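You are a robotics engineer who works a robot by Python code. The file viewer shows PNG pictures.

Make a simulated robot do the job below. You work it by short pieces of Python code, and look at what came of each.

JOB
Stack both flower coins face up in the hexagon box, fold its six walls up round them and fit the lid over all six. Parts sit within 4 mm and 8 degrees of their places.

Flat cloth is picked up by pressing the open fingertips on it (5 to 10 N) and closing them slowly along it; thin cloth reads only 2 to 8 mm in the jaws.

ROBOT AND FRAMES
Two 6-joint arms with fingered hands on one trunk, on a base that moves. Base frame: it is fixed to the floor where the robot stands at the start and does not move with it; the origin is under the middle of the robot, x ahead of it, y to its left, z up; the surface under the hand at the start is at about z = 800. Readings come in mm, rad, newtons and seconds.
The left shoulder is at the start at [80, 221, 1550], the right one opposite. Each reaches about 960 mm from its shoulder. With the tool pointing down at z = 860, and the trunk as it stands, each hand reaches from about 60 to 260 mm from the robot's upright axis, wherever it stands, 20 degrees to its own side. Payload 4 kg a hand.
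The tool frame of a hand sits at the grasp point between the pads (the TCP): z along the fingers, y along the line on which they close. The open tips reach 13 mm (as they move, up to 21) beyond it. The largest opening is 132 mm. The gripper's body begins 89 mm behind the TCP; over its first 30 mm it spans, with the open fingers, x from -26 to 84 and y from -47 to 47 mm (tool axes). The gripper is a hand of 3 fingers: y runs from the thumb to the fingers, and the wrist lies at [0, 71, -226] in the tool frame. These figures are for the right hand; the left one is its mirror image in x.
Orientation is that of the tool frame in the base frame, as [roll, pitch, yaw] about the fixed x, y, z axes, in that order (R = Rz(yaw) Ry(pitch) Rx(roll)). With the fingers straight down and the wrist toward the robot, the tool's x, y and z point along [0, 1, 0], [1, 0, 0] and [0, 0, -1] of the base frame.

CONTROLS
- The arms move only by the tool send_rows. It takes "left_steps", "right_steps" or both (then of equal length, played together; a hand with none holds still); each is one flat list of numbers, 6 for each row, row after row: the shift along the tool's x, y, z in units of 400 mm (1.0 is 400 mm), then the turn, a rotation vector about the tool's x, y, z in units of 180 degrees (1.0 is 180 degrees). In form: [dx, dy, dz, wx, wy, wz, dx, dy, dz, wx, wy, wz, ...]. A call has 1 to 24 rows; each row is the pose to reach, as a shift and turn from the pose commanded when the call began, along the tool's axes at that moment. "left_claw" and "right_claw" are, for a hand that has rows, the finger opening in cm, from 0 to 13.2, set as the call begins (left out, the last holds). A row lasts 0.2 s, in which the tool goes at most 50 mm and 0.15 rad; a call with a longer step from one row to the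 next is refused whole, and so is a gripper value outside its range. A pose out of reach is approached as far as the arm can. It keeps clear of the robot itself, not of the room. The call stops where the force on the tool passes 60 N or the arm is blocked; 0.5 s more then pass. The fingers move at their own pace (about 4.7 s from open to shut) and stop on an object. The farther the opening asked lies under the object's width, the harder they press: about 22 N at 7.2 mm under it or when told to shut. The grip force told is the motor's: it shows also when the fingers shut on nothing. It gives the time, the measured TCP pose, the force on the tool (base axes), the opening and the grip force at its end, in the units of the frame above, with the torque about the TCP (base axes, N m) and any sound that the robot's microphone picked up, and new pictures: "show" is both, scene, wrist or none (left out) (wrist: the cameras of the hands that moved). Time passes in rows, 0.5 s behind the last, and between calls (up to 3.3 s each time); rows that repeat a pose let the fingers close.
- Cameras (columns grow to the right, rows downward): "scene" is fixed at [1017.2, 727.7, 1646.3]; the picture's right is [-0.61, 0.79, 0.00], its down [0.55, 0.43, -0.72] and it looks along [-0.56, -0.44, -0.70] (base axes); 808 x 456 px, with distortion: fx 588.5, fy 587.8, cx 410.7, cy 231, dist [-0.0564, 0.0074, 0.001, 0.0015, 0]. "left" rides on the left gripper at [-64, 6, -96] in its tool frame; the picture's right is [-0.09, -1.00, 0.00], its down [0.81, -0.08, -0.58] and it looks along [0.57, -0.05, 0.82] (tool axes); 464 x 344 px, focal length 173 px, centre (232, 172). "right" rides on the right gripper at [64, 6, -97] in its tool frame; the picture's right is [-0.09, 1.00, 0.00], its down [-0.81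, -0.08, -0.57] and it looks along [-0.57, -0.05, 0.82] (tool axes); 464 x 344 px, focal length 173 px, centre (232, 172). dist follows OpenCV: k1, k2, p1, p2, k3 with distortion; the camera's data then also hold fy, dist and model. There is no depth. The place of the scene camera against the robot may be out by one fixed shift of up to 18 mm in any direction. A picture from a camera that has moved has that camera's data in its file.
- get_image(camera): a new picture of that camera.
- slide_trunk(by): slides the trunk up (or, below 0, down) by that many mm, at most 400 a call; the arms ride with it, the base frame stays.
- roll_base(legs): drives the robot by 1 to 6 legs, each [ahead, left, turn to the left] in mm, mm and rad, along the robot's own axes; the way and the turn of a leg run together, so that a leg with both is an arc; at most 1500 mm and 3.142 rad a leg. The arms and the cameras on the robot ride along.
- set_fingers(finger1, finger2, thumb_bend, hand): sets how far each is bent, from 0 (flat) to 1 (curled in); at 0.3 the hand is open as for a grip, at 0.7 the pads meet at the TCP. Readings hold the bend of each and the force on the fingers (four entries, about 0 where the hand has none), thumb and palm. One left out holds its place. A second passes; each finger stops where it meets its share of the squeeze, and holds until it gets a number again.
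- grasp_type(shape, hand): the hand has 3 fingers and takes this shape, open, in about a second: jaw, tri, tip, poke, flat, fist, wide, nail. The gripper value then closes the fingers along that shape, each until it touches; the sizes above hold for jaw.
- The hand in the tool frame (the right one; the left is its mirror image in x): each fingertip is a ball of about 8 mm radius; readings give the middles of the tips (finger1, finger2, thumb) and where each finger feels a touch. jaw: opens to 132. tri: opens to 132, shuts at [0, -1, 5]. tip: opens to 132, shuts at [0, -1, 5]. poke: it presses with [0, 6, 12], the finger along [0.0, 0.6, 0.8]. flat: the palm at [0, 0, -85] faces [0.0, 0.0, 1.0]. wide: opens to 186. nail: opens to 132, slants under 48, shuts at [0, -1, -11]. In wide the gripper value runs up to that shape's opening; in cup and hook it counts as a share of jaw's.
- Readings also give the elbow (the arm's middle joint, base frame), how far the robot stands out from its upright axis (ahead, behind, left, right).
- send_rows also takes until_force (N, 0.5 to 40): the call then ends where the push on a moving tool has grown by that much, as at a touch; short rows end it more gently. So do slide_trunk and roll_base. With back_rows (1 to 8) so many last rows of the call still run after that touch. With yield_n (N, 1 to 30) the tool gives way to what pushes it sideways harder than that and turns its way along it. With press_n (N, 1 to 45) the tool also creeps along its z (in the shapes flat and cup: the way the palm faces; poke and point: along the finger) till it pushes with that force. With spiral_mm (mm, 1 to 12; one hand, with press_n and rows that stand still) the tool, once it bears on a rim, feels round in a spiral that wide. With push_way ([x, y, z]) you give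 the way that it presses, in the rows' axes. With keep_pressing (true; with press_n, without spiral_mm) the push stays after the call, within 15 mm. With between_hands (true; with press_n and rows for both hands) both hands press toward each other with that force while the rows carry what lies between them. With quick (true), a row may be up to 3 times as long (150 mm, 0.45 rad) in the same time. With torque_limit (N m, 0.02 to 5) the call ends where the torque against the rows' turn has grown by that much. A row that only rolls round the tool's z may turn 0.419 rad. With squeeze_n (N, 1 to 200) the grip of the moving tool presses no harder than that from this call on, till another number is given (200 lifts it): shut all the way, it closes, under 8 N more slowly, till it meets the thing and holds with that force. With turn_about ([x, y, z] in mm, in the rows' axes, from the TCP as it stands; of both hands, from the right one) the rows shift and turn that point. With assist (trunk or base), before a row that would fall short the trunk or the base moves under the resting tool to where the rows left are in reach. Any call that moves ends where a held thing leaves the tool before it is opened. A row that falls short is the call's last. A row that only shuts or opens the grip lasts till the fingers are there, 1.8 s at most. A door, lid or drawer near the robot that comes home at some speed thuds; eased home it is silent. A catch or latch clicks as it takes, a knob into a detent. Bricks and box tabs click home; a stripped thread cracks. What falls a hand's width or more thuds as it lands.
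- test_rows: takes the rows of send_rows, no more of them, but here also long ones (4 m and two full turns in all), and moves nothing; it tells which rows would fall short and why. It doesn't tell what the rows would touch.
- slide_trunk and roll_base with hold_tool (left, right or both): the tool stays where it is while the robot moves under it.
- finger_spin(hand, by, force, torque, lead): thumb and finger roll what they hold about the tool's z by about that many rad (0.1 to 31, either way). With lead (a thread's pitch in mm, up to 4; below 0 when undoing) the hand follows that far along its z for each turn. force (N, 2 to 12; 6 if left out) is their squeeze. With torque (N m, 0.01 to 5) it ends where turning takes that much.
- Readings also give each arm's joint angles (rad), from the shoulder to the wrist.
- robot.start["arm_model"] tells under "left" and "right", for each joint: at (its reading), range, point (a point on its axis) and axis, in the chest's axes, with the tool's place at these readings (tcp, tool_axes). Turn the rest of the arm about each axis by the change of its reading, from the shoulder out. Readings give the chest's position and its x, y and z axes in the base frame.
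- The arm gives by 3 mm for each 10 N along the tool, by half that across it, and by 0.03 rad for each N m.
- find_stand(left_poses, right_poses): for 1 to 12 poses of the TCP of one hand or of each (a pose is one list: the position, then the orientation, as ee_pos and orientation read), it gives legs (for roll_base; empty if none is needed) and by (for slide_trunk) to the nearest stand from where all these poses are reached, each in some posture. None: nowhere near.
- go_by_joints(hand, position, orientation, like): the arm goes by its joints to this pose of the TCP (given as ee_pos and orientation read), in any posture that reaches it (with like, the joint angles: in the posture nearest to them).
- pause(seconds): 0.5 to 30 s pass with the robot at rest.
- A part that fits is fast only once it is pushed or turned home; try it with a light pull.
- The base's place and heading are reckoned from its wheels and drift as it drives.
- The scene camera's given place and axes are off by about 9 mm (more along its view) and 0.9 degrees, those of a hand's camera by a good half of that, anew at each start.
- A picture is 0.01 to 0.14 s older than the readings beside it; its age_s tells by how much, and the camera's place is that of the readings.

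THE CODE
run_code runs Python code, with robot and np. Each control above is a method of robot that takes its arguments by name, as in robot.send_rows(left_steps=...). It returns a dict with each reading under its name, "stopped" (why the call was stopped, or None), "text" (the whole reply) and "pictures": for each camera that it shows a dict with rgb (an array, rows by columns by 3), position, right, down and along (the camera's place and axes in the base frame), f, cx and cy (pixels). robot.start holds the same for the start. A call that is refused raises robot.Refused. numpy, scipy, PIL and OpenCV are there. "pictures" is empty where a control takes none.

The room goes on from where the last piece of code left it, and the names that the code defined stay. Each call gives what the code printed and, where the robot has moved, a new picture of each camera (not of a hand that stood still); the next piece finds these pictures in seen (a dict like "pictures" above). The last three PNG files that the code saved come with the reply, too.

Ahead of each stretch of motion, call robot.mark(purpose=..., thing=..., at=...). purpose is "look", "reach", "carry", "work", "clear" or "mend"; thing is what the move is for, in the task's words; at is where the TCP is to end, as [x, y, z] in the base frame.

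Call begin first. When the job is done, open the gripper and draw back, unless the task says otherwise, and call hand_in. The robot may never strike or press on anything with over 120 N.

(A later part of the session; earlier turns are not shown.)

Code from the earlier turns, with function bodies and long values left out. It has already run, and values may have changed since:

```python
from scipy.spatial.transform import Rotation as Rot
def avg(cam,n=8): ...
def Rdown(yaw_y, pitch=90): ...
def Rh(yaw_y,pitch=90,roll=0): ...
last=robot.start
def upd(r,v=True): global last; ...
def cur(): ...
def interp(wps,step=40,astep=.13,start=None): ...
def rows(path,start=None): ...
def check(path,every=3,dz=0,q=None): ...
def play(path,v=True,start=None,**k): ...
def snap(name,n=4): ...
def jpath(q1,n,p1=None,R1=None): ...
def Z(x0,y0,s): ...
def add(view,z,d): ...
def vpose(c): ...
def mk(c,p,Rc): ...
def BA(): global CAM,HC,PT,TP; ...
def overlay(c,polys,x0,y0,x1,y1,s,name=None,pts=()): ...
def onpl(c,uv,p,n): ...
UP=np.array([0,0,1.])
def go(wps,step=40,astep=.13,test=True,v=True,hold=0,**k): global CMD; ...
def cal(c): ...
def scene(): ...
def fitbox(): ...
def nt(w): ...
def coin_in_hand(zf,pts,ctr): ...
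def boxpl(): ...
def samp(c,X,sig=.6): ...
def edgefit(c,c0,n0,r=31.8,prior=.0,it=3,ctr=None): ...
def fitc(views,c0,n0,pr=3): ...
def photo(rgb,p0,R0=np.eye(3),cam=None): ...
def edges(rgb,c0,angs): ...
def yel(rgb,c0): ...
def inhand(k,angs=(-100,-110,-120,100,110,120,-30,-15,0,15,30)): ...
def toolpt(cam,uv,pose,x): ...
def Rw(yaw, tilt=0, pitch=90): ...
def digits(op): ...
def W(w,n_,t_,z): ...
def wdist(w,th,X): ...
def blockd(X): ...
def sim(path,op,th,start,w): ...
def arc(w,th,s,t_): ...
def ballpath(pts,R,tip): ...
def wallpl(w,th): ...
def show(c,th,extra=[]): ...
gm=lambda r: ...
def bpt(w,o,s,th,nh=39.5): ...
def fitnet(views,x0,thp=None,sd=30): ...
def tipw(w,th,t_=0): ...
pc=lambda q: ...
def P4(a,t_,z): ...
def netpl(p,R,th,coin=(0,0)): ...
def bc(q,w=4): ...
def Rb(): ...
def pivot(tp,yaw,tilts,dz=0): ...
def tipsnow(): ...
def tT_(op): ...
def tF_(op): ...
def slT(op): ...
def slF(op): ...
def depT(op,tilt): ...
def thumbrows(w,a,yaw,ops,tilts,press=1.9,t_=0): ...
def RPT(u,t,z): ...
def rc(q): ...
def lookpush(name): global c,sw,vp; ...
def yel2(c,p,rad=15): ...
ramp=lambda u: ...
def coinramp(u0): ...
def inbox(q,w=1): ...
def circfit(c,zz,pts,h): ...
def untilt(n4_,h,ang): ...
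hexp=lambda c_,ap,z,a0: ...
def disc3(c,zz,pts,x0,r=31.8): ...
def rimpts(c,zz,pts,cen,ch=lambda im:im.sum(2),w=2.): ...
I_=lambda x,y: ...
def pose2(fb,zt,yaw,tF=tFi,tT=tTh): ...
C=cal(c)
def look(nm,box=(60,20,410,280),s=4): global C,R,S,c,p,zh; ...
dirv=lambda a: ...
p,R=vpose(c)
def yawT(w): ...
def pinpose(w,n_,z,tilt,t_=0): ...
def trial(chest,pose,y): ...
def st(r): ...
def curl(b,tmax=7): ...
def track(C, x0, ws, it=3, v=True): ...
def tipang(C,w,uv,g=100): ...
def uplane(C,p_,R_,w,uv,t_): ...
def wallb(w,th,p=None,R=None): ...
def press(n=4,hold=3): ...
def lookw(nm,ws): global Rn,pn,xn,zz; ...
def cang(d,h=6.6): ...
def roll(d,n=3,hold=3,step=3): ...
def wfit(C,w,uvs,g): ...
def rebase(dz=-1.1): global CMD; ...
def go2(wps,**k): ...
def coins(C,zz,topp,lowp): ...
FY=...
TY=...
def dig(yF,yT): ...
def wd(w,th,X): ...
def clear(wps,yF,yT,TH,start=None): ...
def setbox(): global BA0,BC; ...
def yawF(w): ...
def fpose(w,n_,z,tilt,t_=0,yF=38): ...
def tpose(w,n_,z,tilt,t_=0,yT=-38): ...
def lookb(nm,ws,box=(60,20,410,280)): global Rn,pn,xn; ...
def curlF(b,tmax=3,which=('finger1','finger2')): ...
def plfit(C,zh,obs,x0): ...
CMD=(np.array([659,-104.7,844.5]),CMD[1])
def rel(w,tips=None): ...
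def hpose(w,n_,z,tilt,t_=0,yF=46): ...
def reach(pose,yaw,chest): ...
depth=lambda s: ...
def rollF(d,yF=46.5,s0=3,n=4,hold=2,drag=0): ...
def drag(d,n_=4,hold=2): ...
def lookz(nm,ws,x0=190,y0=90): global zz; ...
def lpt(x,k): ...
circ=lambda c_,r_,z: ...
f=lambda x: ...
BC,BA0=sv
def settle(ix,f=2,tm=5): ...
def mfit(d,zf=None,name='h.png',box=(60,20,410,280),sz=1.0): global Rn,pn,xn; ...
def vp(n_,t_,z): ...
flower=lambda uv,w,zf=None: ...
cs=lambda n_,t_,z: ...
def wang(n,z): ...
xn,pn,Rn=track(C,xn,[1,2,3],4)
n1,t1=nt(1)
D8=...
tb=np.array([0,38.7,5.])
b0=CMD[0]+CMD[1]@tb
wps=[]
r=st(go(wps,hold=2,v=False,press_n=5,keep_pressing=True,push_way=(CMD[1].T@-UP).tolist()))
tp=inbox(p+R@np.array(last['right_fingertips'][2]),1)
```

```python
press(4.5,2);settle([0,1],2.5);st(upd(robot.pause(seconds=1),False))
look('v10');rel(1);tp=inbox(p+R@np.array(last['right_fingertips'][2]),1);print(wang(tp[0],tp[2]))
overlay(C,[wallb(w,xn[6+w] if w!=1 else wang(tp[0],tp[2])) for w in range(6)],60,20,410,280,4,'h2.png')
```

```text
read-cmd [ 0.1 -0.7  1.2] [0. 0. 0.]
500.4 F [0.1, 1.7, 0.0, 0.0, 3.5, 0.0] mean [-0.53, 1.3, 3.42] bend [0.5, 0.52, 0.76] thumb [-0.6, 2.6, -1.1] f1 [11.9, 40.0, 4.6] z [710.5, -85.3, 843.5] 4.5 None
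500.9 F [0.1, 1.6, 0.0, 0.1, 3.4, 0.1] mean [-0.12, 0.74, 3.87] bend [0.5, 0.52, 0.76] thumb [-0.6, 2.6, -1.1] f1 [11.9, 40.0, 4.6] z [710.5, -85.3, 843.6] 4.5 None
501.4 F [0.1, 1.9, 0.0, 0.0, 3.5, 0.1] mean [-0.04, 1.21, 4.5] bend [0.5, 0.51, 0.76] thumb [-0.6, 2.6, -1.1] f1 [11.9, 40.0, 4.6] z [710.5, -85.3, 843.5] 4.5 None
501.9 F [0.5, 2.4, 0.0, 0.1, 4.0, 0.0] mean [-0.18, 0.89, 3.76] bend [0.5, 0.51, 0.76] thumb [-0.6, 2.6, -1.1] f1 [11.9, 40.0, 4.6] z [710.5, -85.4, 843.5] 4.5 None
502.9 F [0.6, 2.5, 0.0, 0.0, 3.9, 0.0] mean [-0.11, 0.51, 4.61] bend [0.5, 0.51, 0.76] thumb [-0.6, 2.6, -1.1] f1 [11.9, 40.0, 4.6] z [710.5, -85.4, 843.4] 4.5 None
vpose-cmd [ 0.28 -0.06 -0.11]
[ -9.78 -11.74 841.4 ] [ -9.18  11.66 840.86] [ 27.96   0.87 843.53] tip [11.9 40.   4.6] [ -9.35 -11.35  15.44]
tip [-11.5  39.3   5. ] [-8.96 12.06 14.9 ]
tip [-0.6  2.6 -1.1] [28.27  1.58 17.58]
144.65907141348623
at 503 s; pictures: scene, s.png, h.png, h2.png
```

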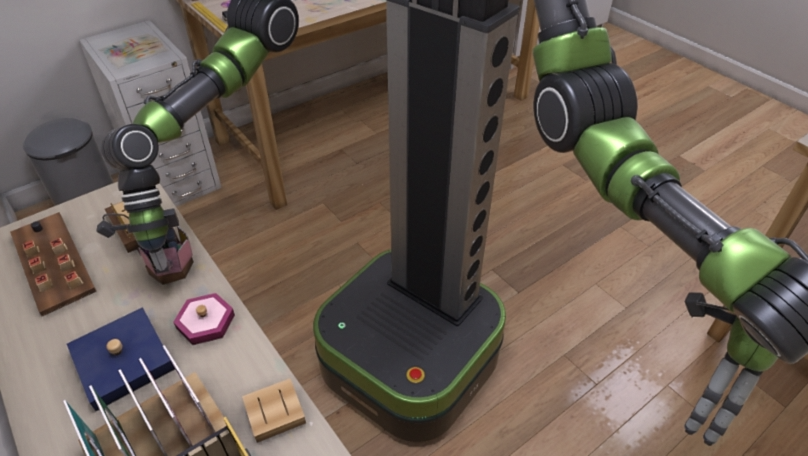

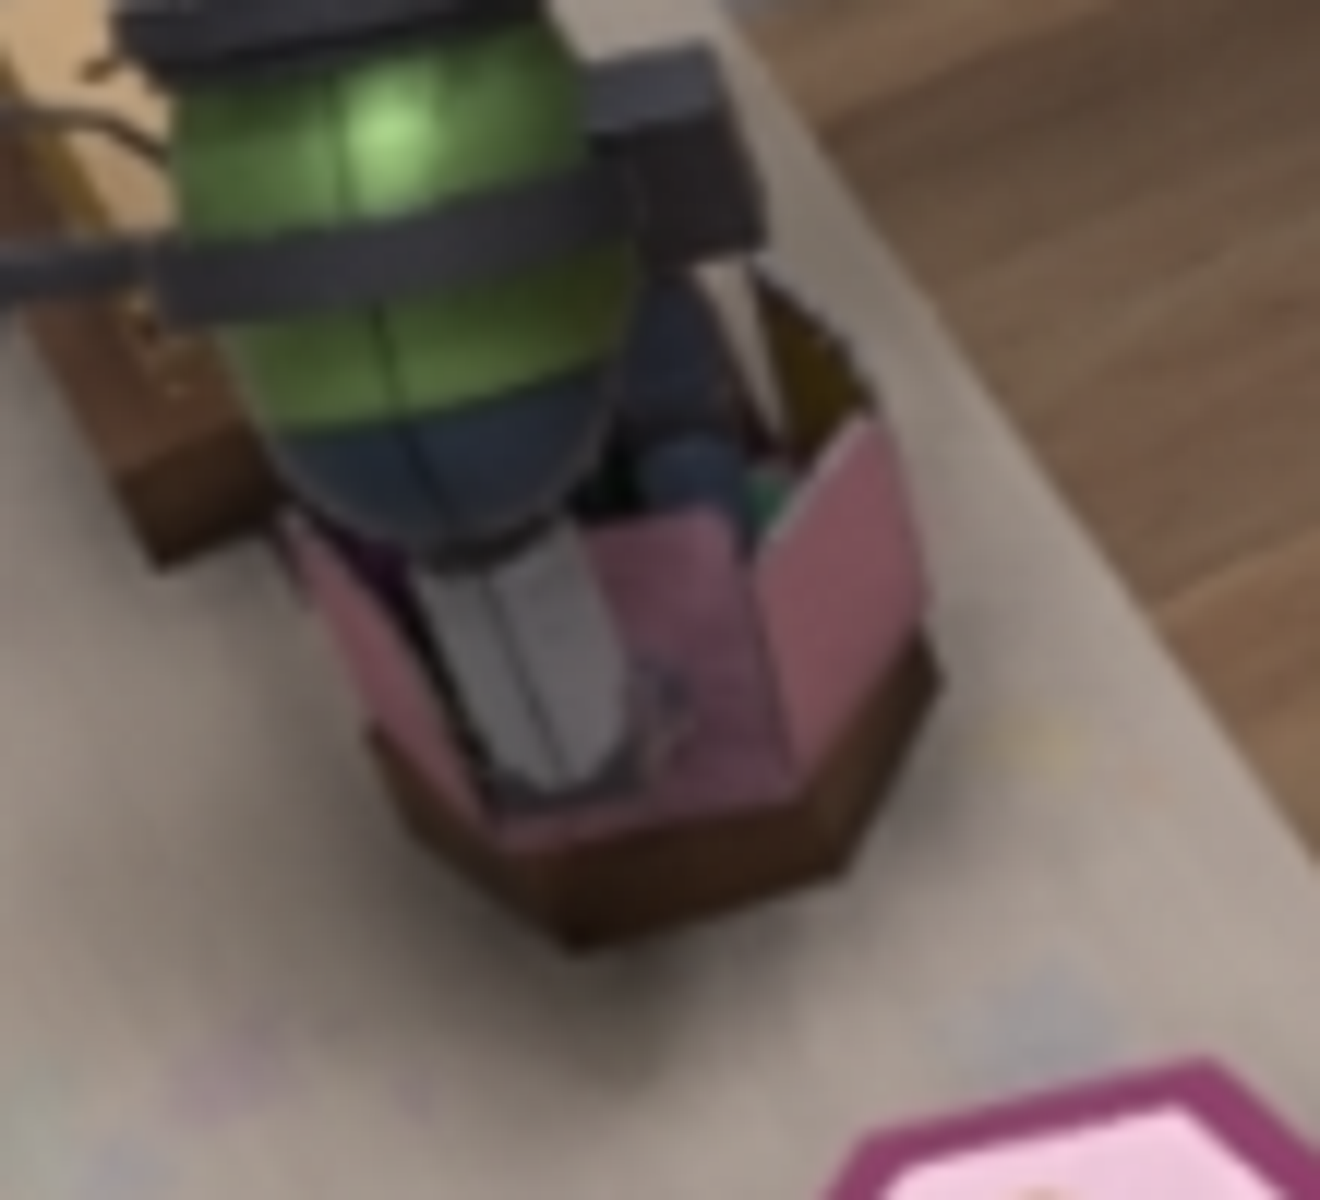

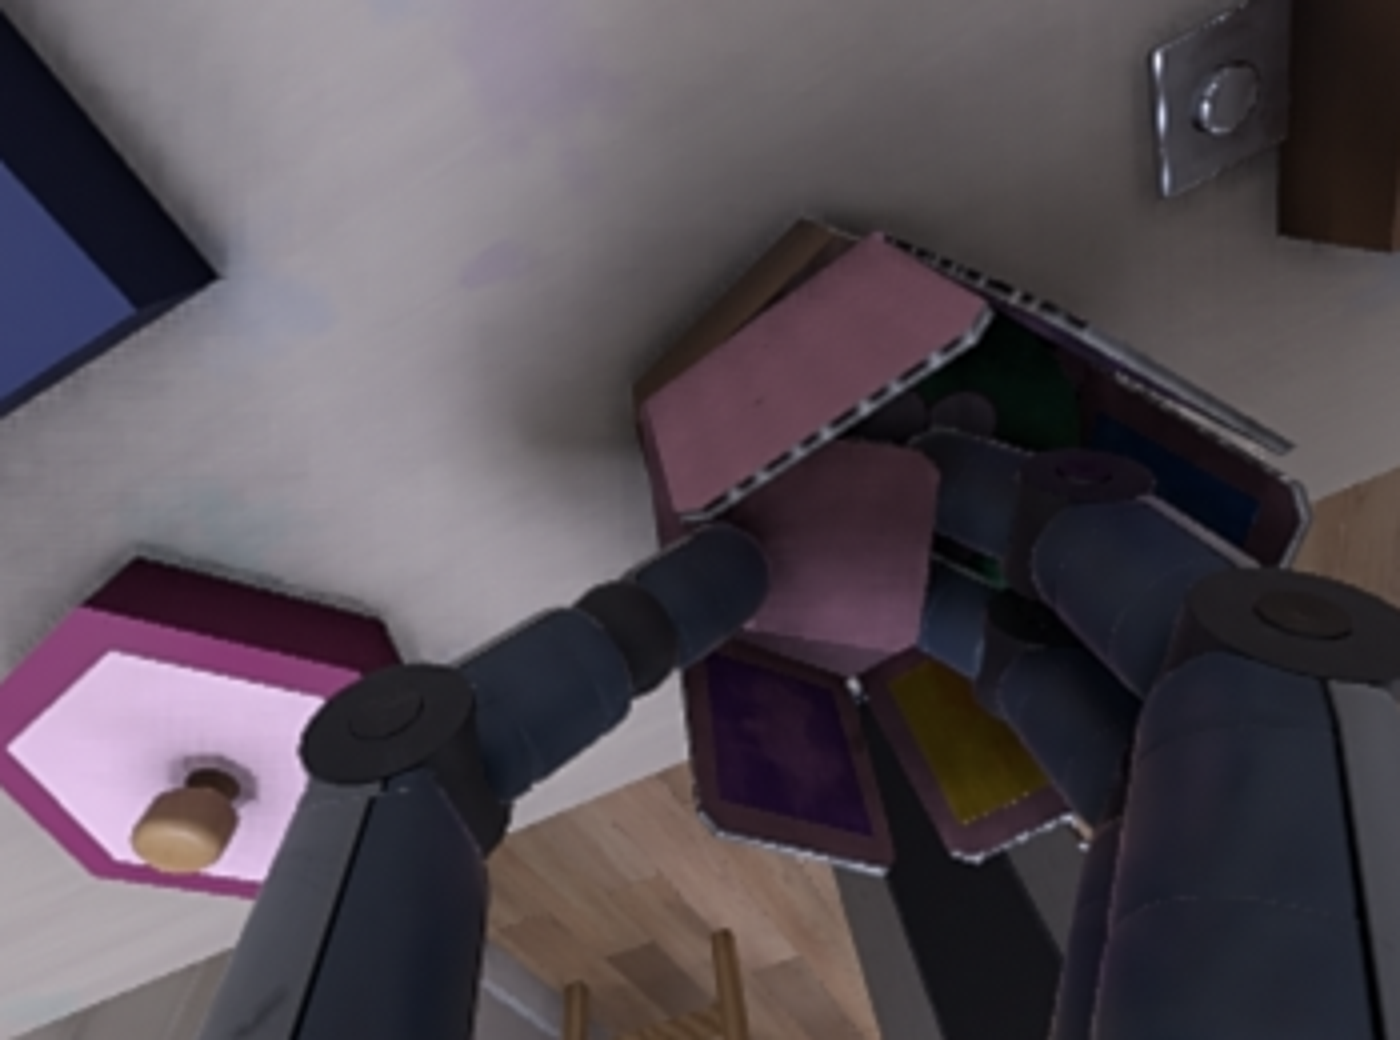

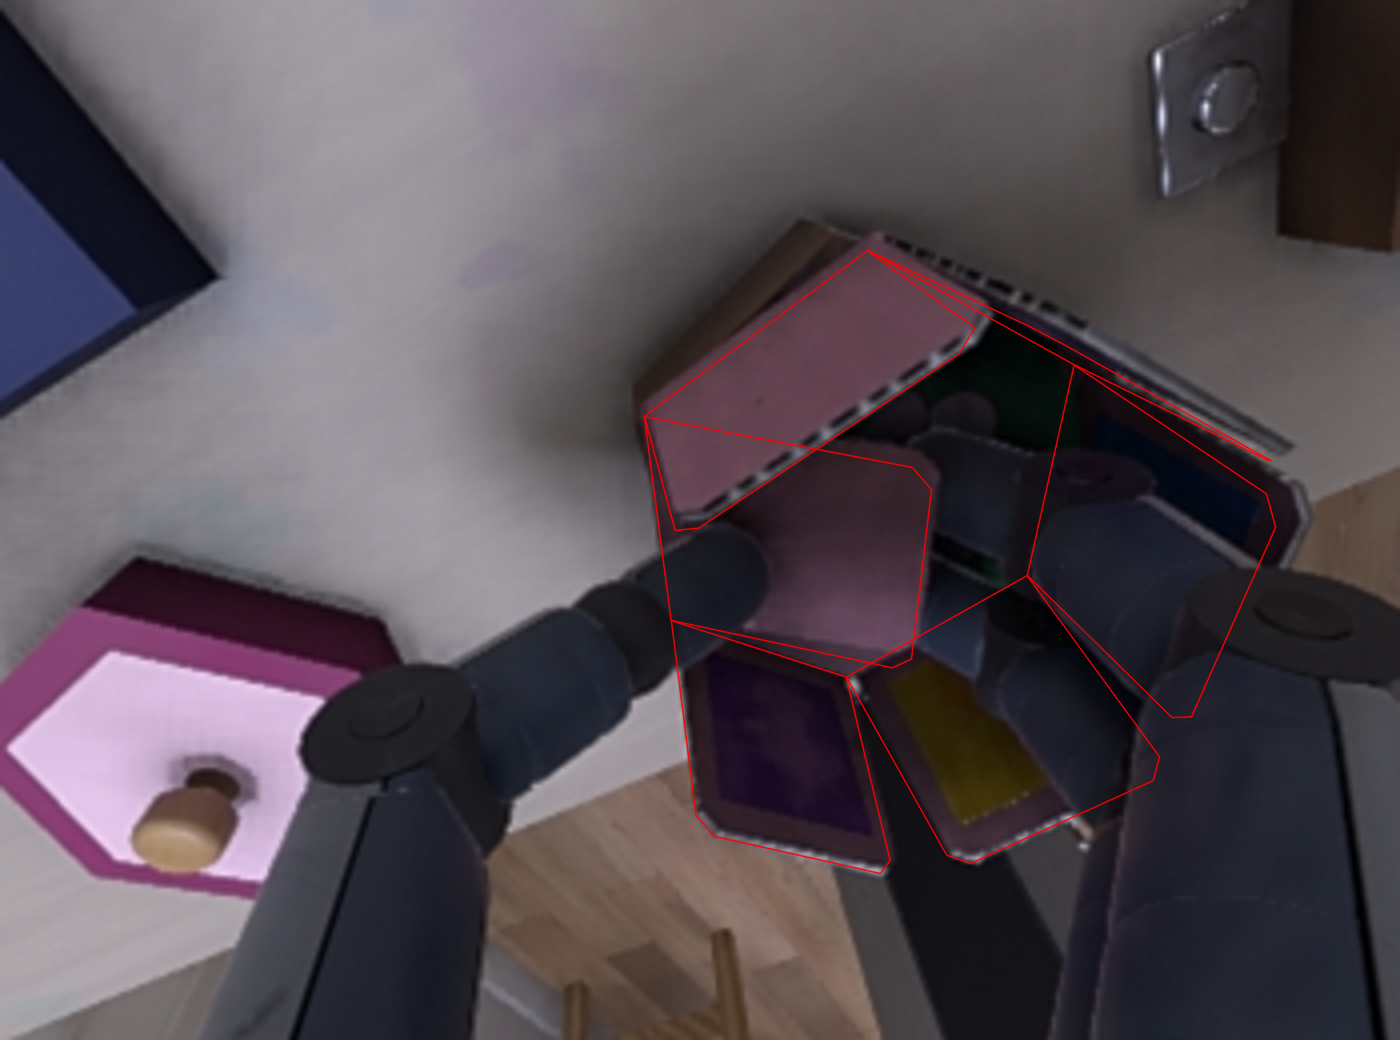

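```python
st(upd(robot.pause(seconds=1.5),False));st(upd(robot.set_fingers(thumb_bend=.55,hand='right'),False))
look('v11');rel(1);xn[7]=87
overlay(C,[wallb(w,xn[6+w]) for w in range(6)],60,20,410,280,4,'h2.png')
```

```text
504.4 F [0.2, 1.6, 0.0, 0.0, 3.2, 0.1] mean [-0.09, 0.58, 4.13] bend [0.5, 0.51, 0.76] thumb [-0.6, 2.6, -1.1] f1 [11.9, 40.0, 4.6] z [710.5, -85.6, 843.5] 4.5 None
505.6 F [2.4, 0.2, 0.0, 0.0, 0.0, 0.1] mean [-0.29, 0.02, 4.52] bend [0.51, 0.51, 0.57] thumb [-0.3, -31.2, 3.4] f1 [11.9, 40.0, 4.6] z [709.6, -84.6, 840.4] None None
vpose-cmd [-0.55  0.23 -1.82]
[-10.03 -10.9  839.84] [ -9.44  12.5  839.28] [ 60.91   1.48 834.07] tip [11.9 40.   4.6] [ -9.61 -10.52  13.88]
tip [-11.5  39.3   5. ] [-9.22 12.89 13.32]
tip [ -0.3 -31.2   3.4] [61.23  2.47  8.11]
at 506 s; pictures: scene, right, s.png, h.png, h2.png
```

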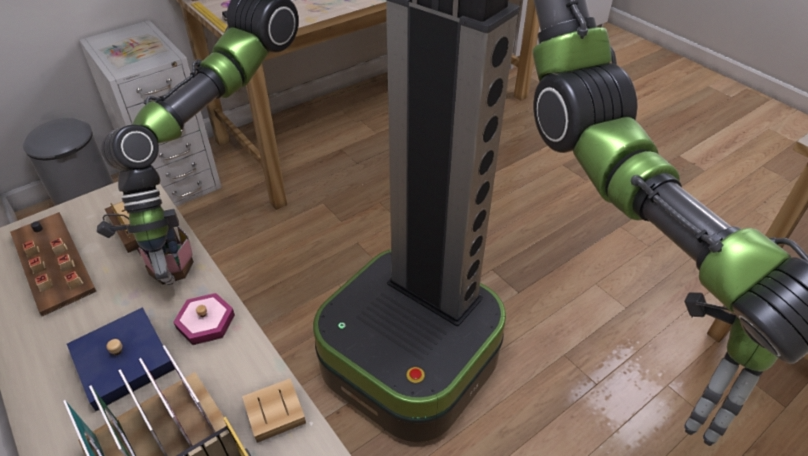

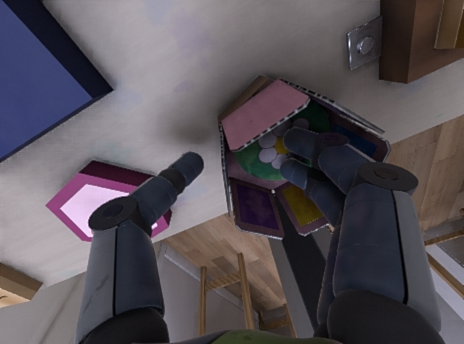

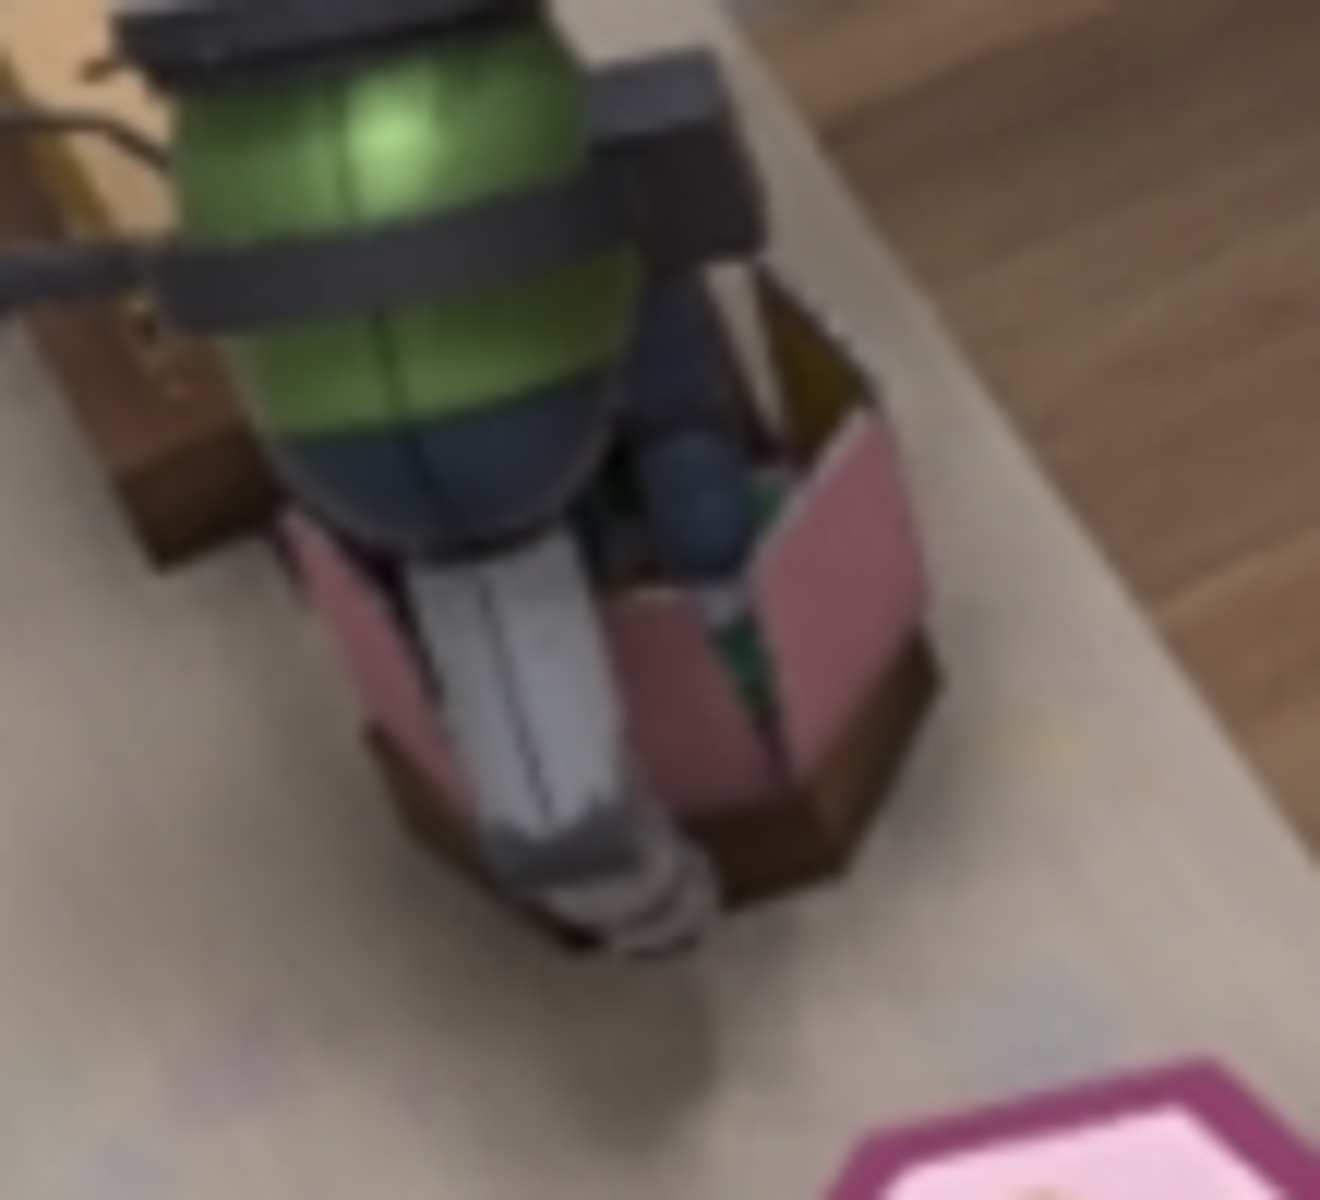

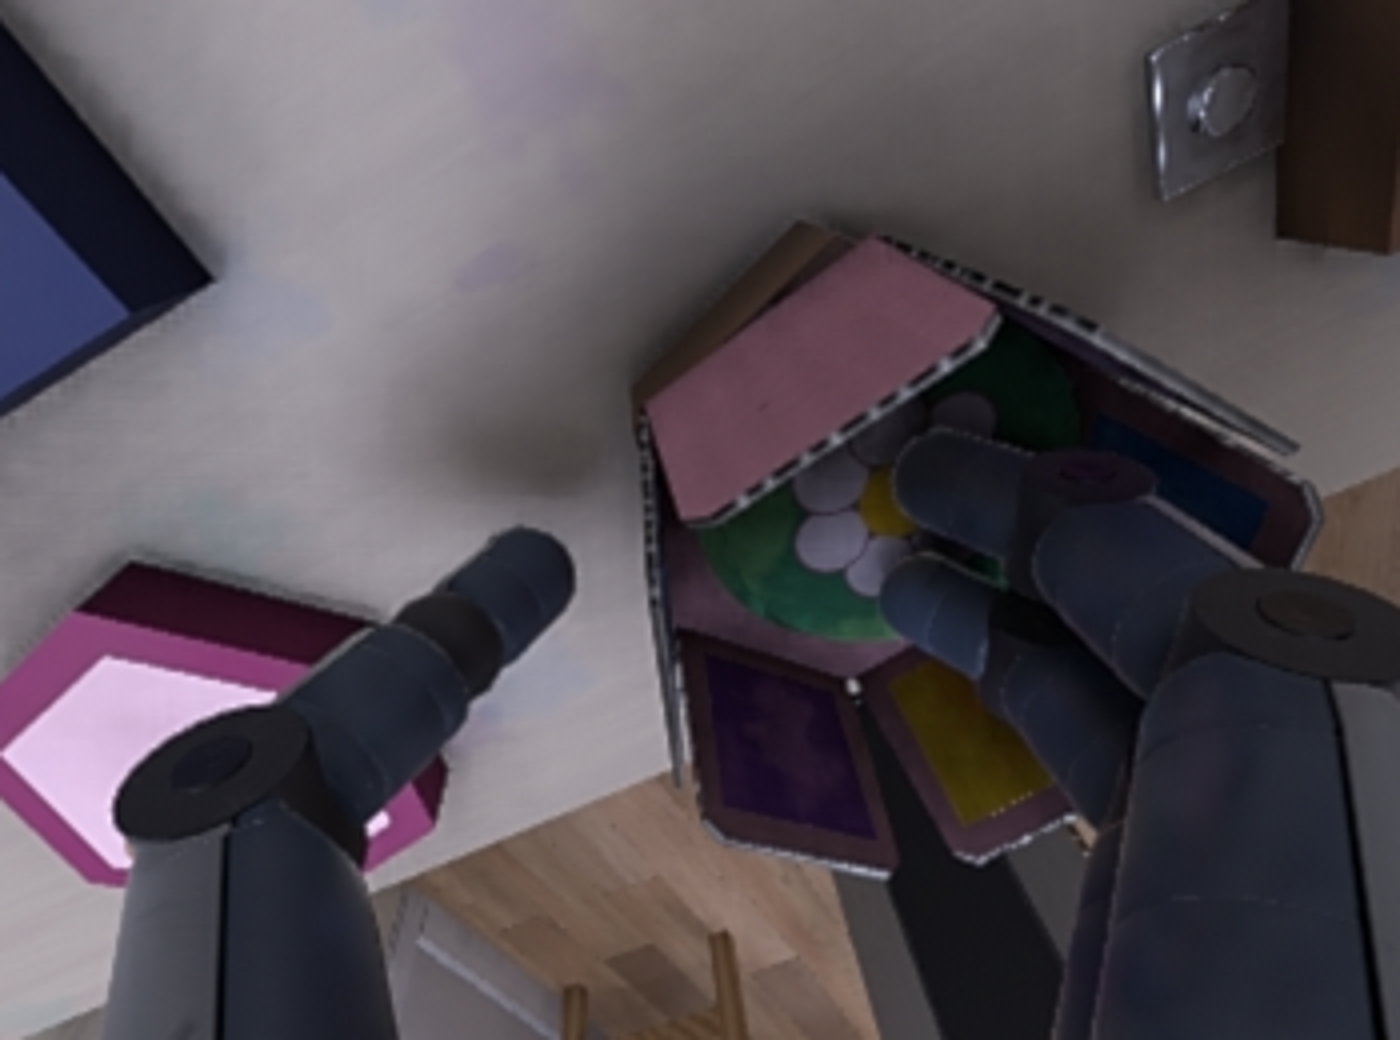

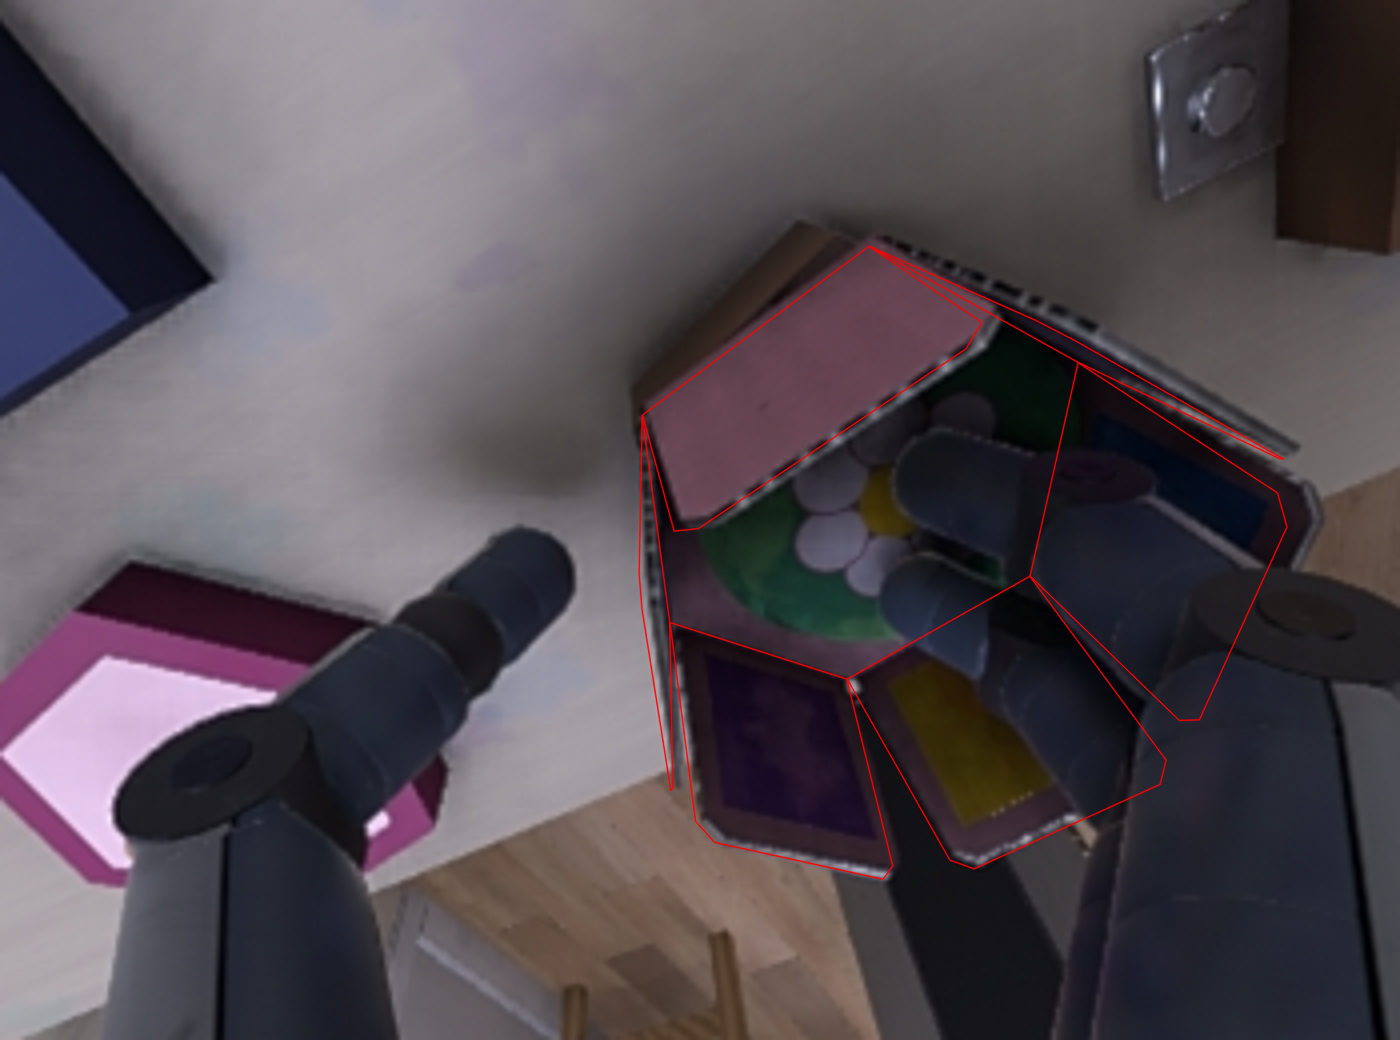

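```python
mfit({(1,1):(678,784),(1,3):(654,595),(0,1):(683,522),(0,2):(709,520),(0,3):(984,344),(0,4):(998,318),(4,1):(1308,482),(4,2):(1319,517),(2,4):(703,818),(2,3):(723,839),(2,2):(888,876),(3,4):(957,854),(3,3):(979,861),(5,4):(1297,448),(0,5):(876,238),(0,0):(647,408),(2,0):(851,679)},name='h2.png',sz=.5);rel(1)
print(flower((897,500),1));TH=list(xn[6:12])
print(FY);print(TY)
```

```text
box [ 693.45 -111.56  826.15   13.97] walls [89.85 87.29 84.22 84.37 88.45 89.34] res [ 0.6 -0.4 -0.3  1.3  0.8  0.7  0.6  0.6 -0.2 -0.7  0.  -0.9  0.   0.2  0.  -0.  -0.5 -0.4 -0.7 -0.3  0.2 -0.1 -0.7  0.1 -0.   0.5 -0.2 -0.2  0.2 -0.   0.2
 -0.1  0.  -0.5]
tip [11.9 40.   4.6] [-8.46 -9.56 13.69]
tip [-11.5  39.3   5. ] [-8.14 13.85 13.13]
tip [ -0.3 -31.2   3.4] [62.34  3.65  7.92]
[-4.06 -2.43  6.3 ]
[[ -7.   -7.   15.   -9.   36.  -36. ]
 [  8.8   5.   28.   -6.   45.  -40. ]
 [ 30.7   5.   44.1 -12.3  51.7 -45.9]
 [ 36.4   5.   49.5 -13.   53.4 -46.6]
 [ 46.4   5.   55.8 -15.   55.3 -47.6]
 [ 51.    5.   58.5 -15.7  56.8 -49.5]
 [ 74.    5.   68.2 -17.   55.5 -50. ]]
[[-75.2   4.2 -58.  -50. ]
 [-64.    4.  -61.  -52. ]
 [-42.4   4.2 -58.5 -50. ]
 [-31.5   4.2 -54.  -47. ]
 [-22.    4.  -49.  -45. ]
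 [ -3.6   3.  -38.  -42. ]
 [  2.   -1.  -36.  -41. ]]
at 506 s; pictures: h2.png
```

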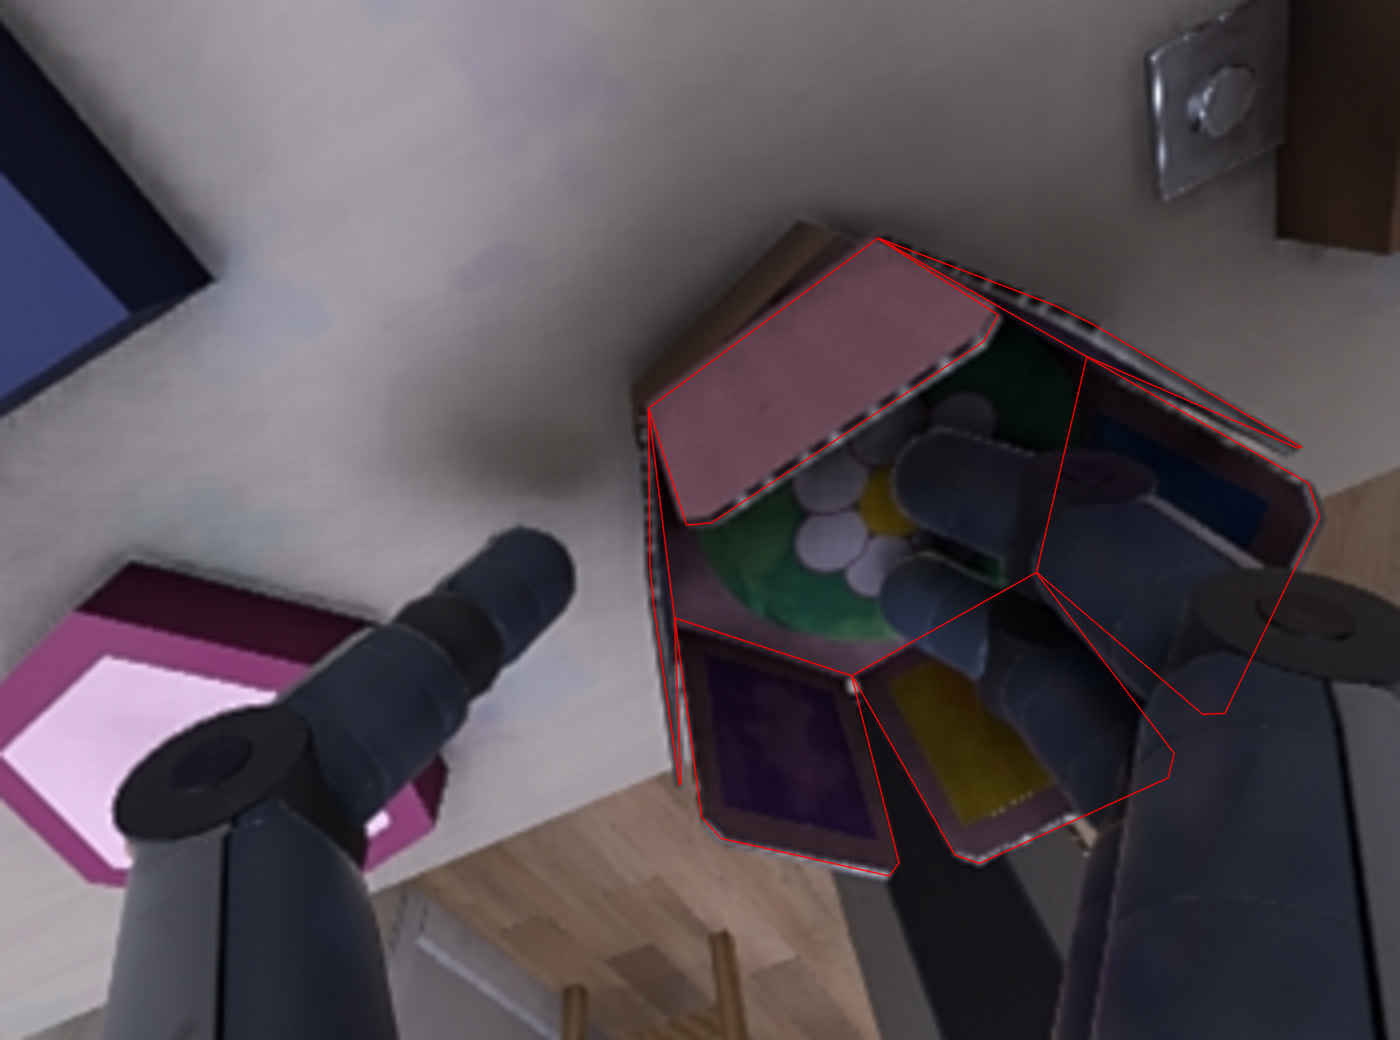

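```python
setbox();BC[2]=826.2;rebase(-1)
def ppose(w,z,n_=0,t_=0): R_=Rw(yawT(w),0);return W(w,n_,t_,BC[2]+z+4.6),R_
lift=[(CMD[0]+UP*7,CMD[1],7),(*hpose(1,-7,64,-3,1.5,39.5),20)]
clear(lift,39.5,-31,TH)
over=[(*ppose(1,64,0,1.7),7),(*ppose(1,45,0,1.7),8)]
clear(over[:1],39.5,-31,TH,start=lift[-1][:2]);clear(over,57,-58,TH,start=lift[-1][:2])
robot.mark(purpose='reach',thing='flower coin',at=[float(x) for x in ppose(1,39,0,1.7)[0]])
st(go2(lift))
r=st(go(over[:1],v=False,hold=3,right_claw=9.8));print(r['stopped'])
look('w0');overlay(C,[wallb(w,xn[6+w]) for w in range(6)],60,20,410,280,4,'h2.png')
```

```text
0 walls [24.5 15.2 21.8  9.   9.8  9.9] block 71 table 25.4 coin -0.2
1 walls [23.8 14.6 22.6  9.7 10.  10.1] block 75 table 32.6 coin 6.9
0 walls [22.4  7.3 23.  13.3  7.4 13. ] block 73 table 78.8 coin 48.9
0 walls [32.1 16.  31.2 14.   8.1 13.6] block 62 table 77.6 coin 50.1
1 walls [26.   9.5 24.5 15.8  9.5 17.5] block 50 table 62.1 coin 99
  read-cmd [0. 0. 0.] [0. 0. 0.]
stopped in row 3 (right hand): the held thing left the tool; the commanded pose is now the measured one
  read-cmd [-1.44  1.44 -0.93] [-0.16  0.19 -0.17]
508.3 F [0.0, 0.0, 0.1, 0.0, 0.0, 0.0] mean None bend [0.51, 0.52, 0.55] thumb [-0.1, -33.3, 4.3] f1 [11.9, 40.0, 4.6] z [710.2, -82.9, 892.2] None None
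  read-cmd [-0.78 -0.14  0.5 ] [-0.04  0.1  -0.29]
510.0 F [0.1, 0.1, 0.0, 0.1, 0.1, 0.0] mean [0.22, -0.43, -0.14] bend [0.4, 0.4, 0.4] thumb [0.6, -58.4, 3.8] f1 [12.1, 57.3, 5.1] z [691.3, -110.7, 895.3] None None
None
vpose-cmd [-0.99 -0.24  0.36]
[-58.14  -9.49 890.13] [-57.74  14.91 890.04] [ 57.61   1.5  891.28]
at 510 s; pictures: scene, right, s.png, h.png, h2.png
```

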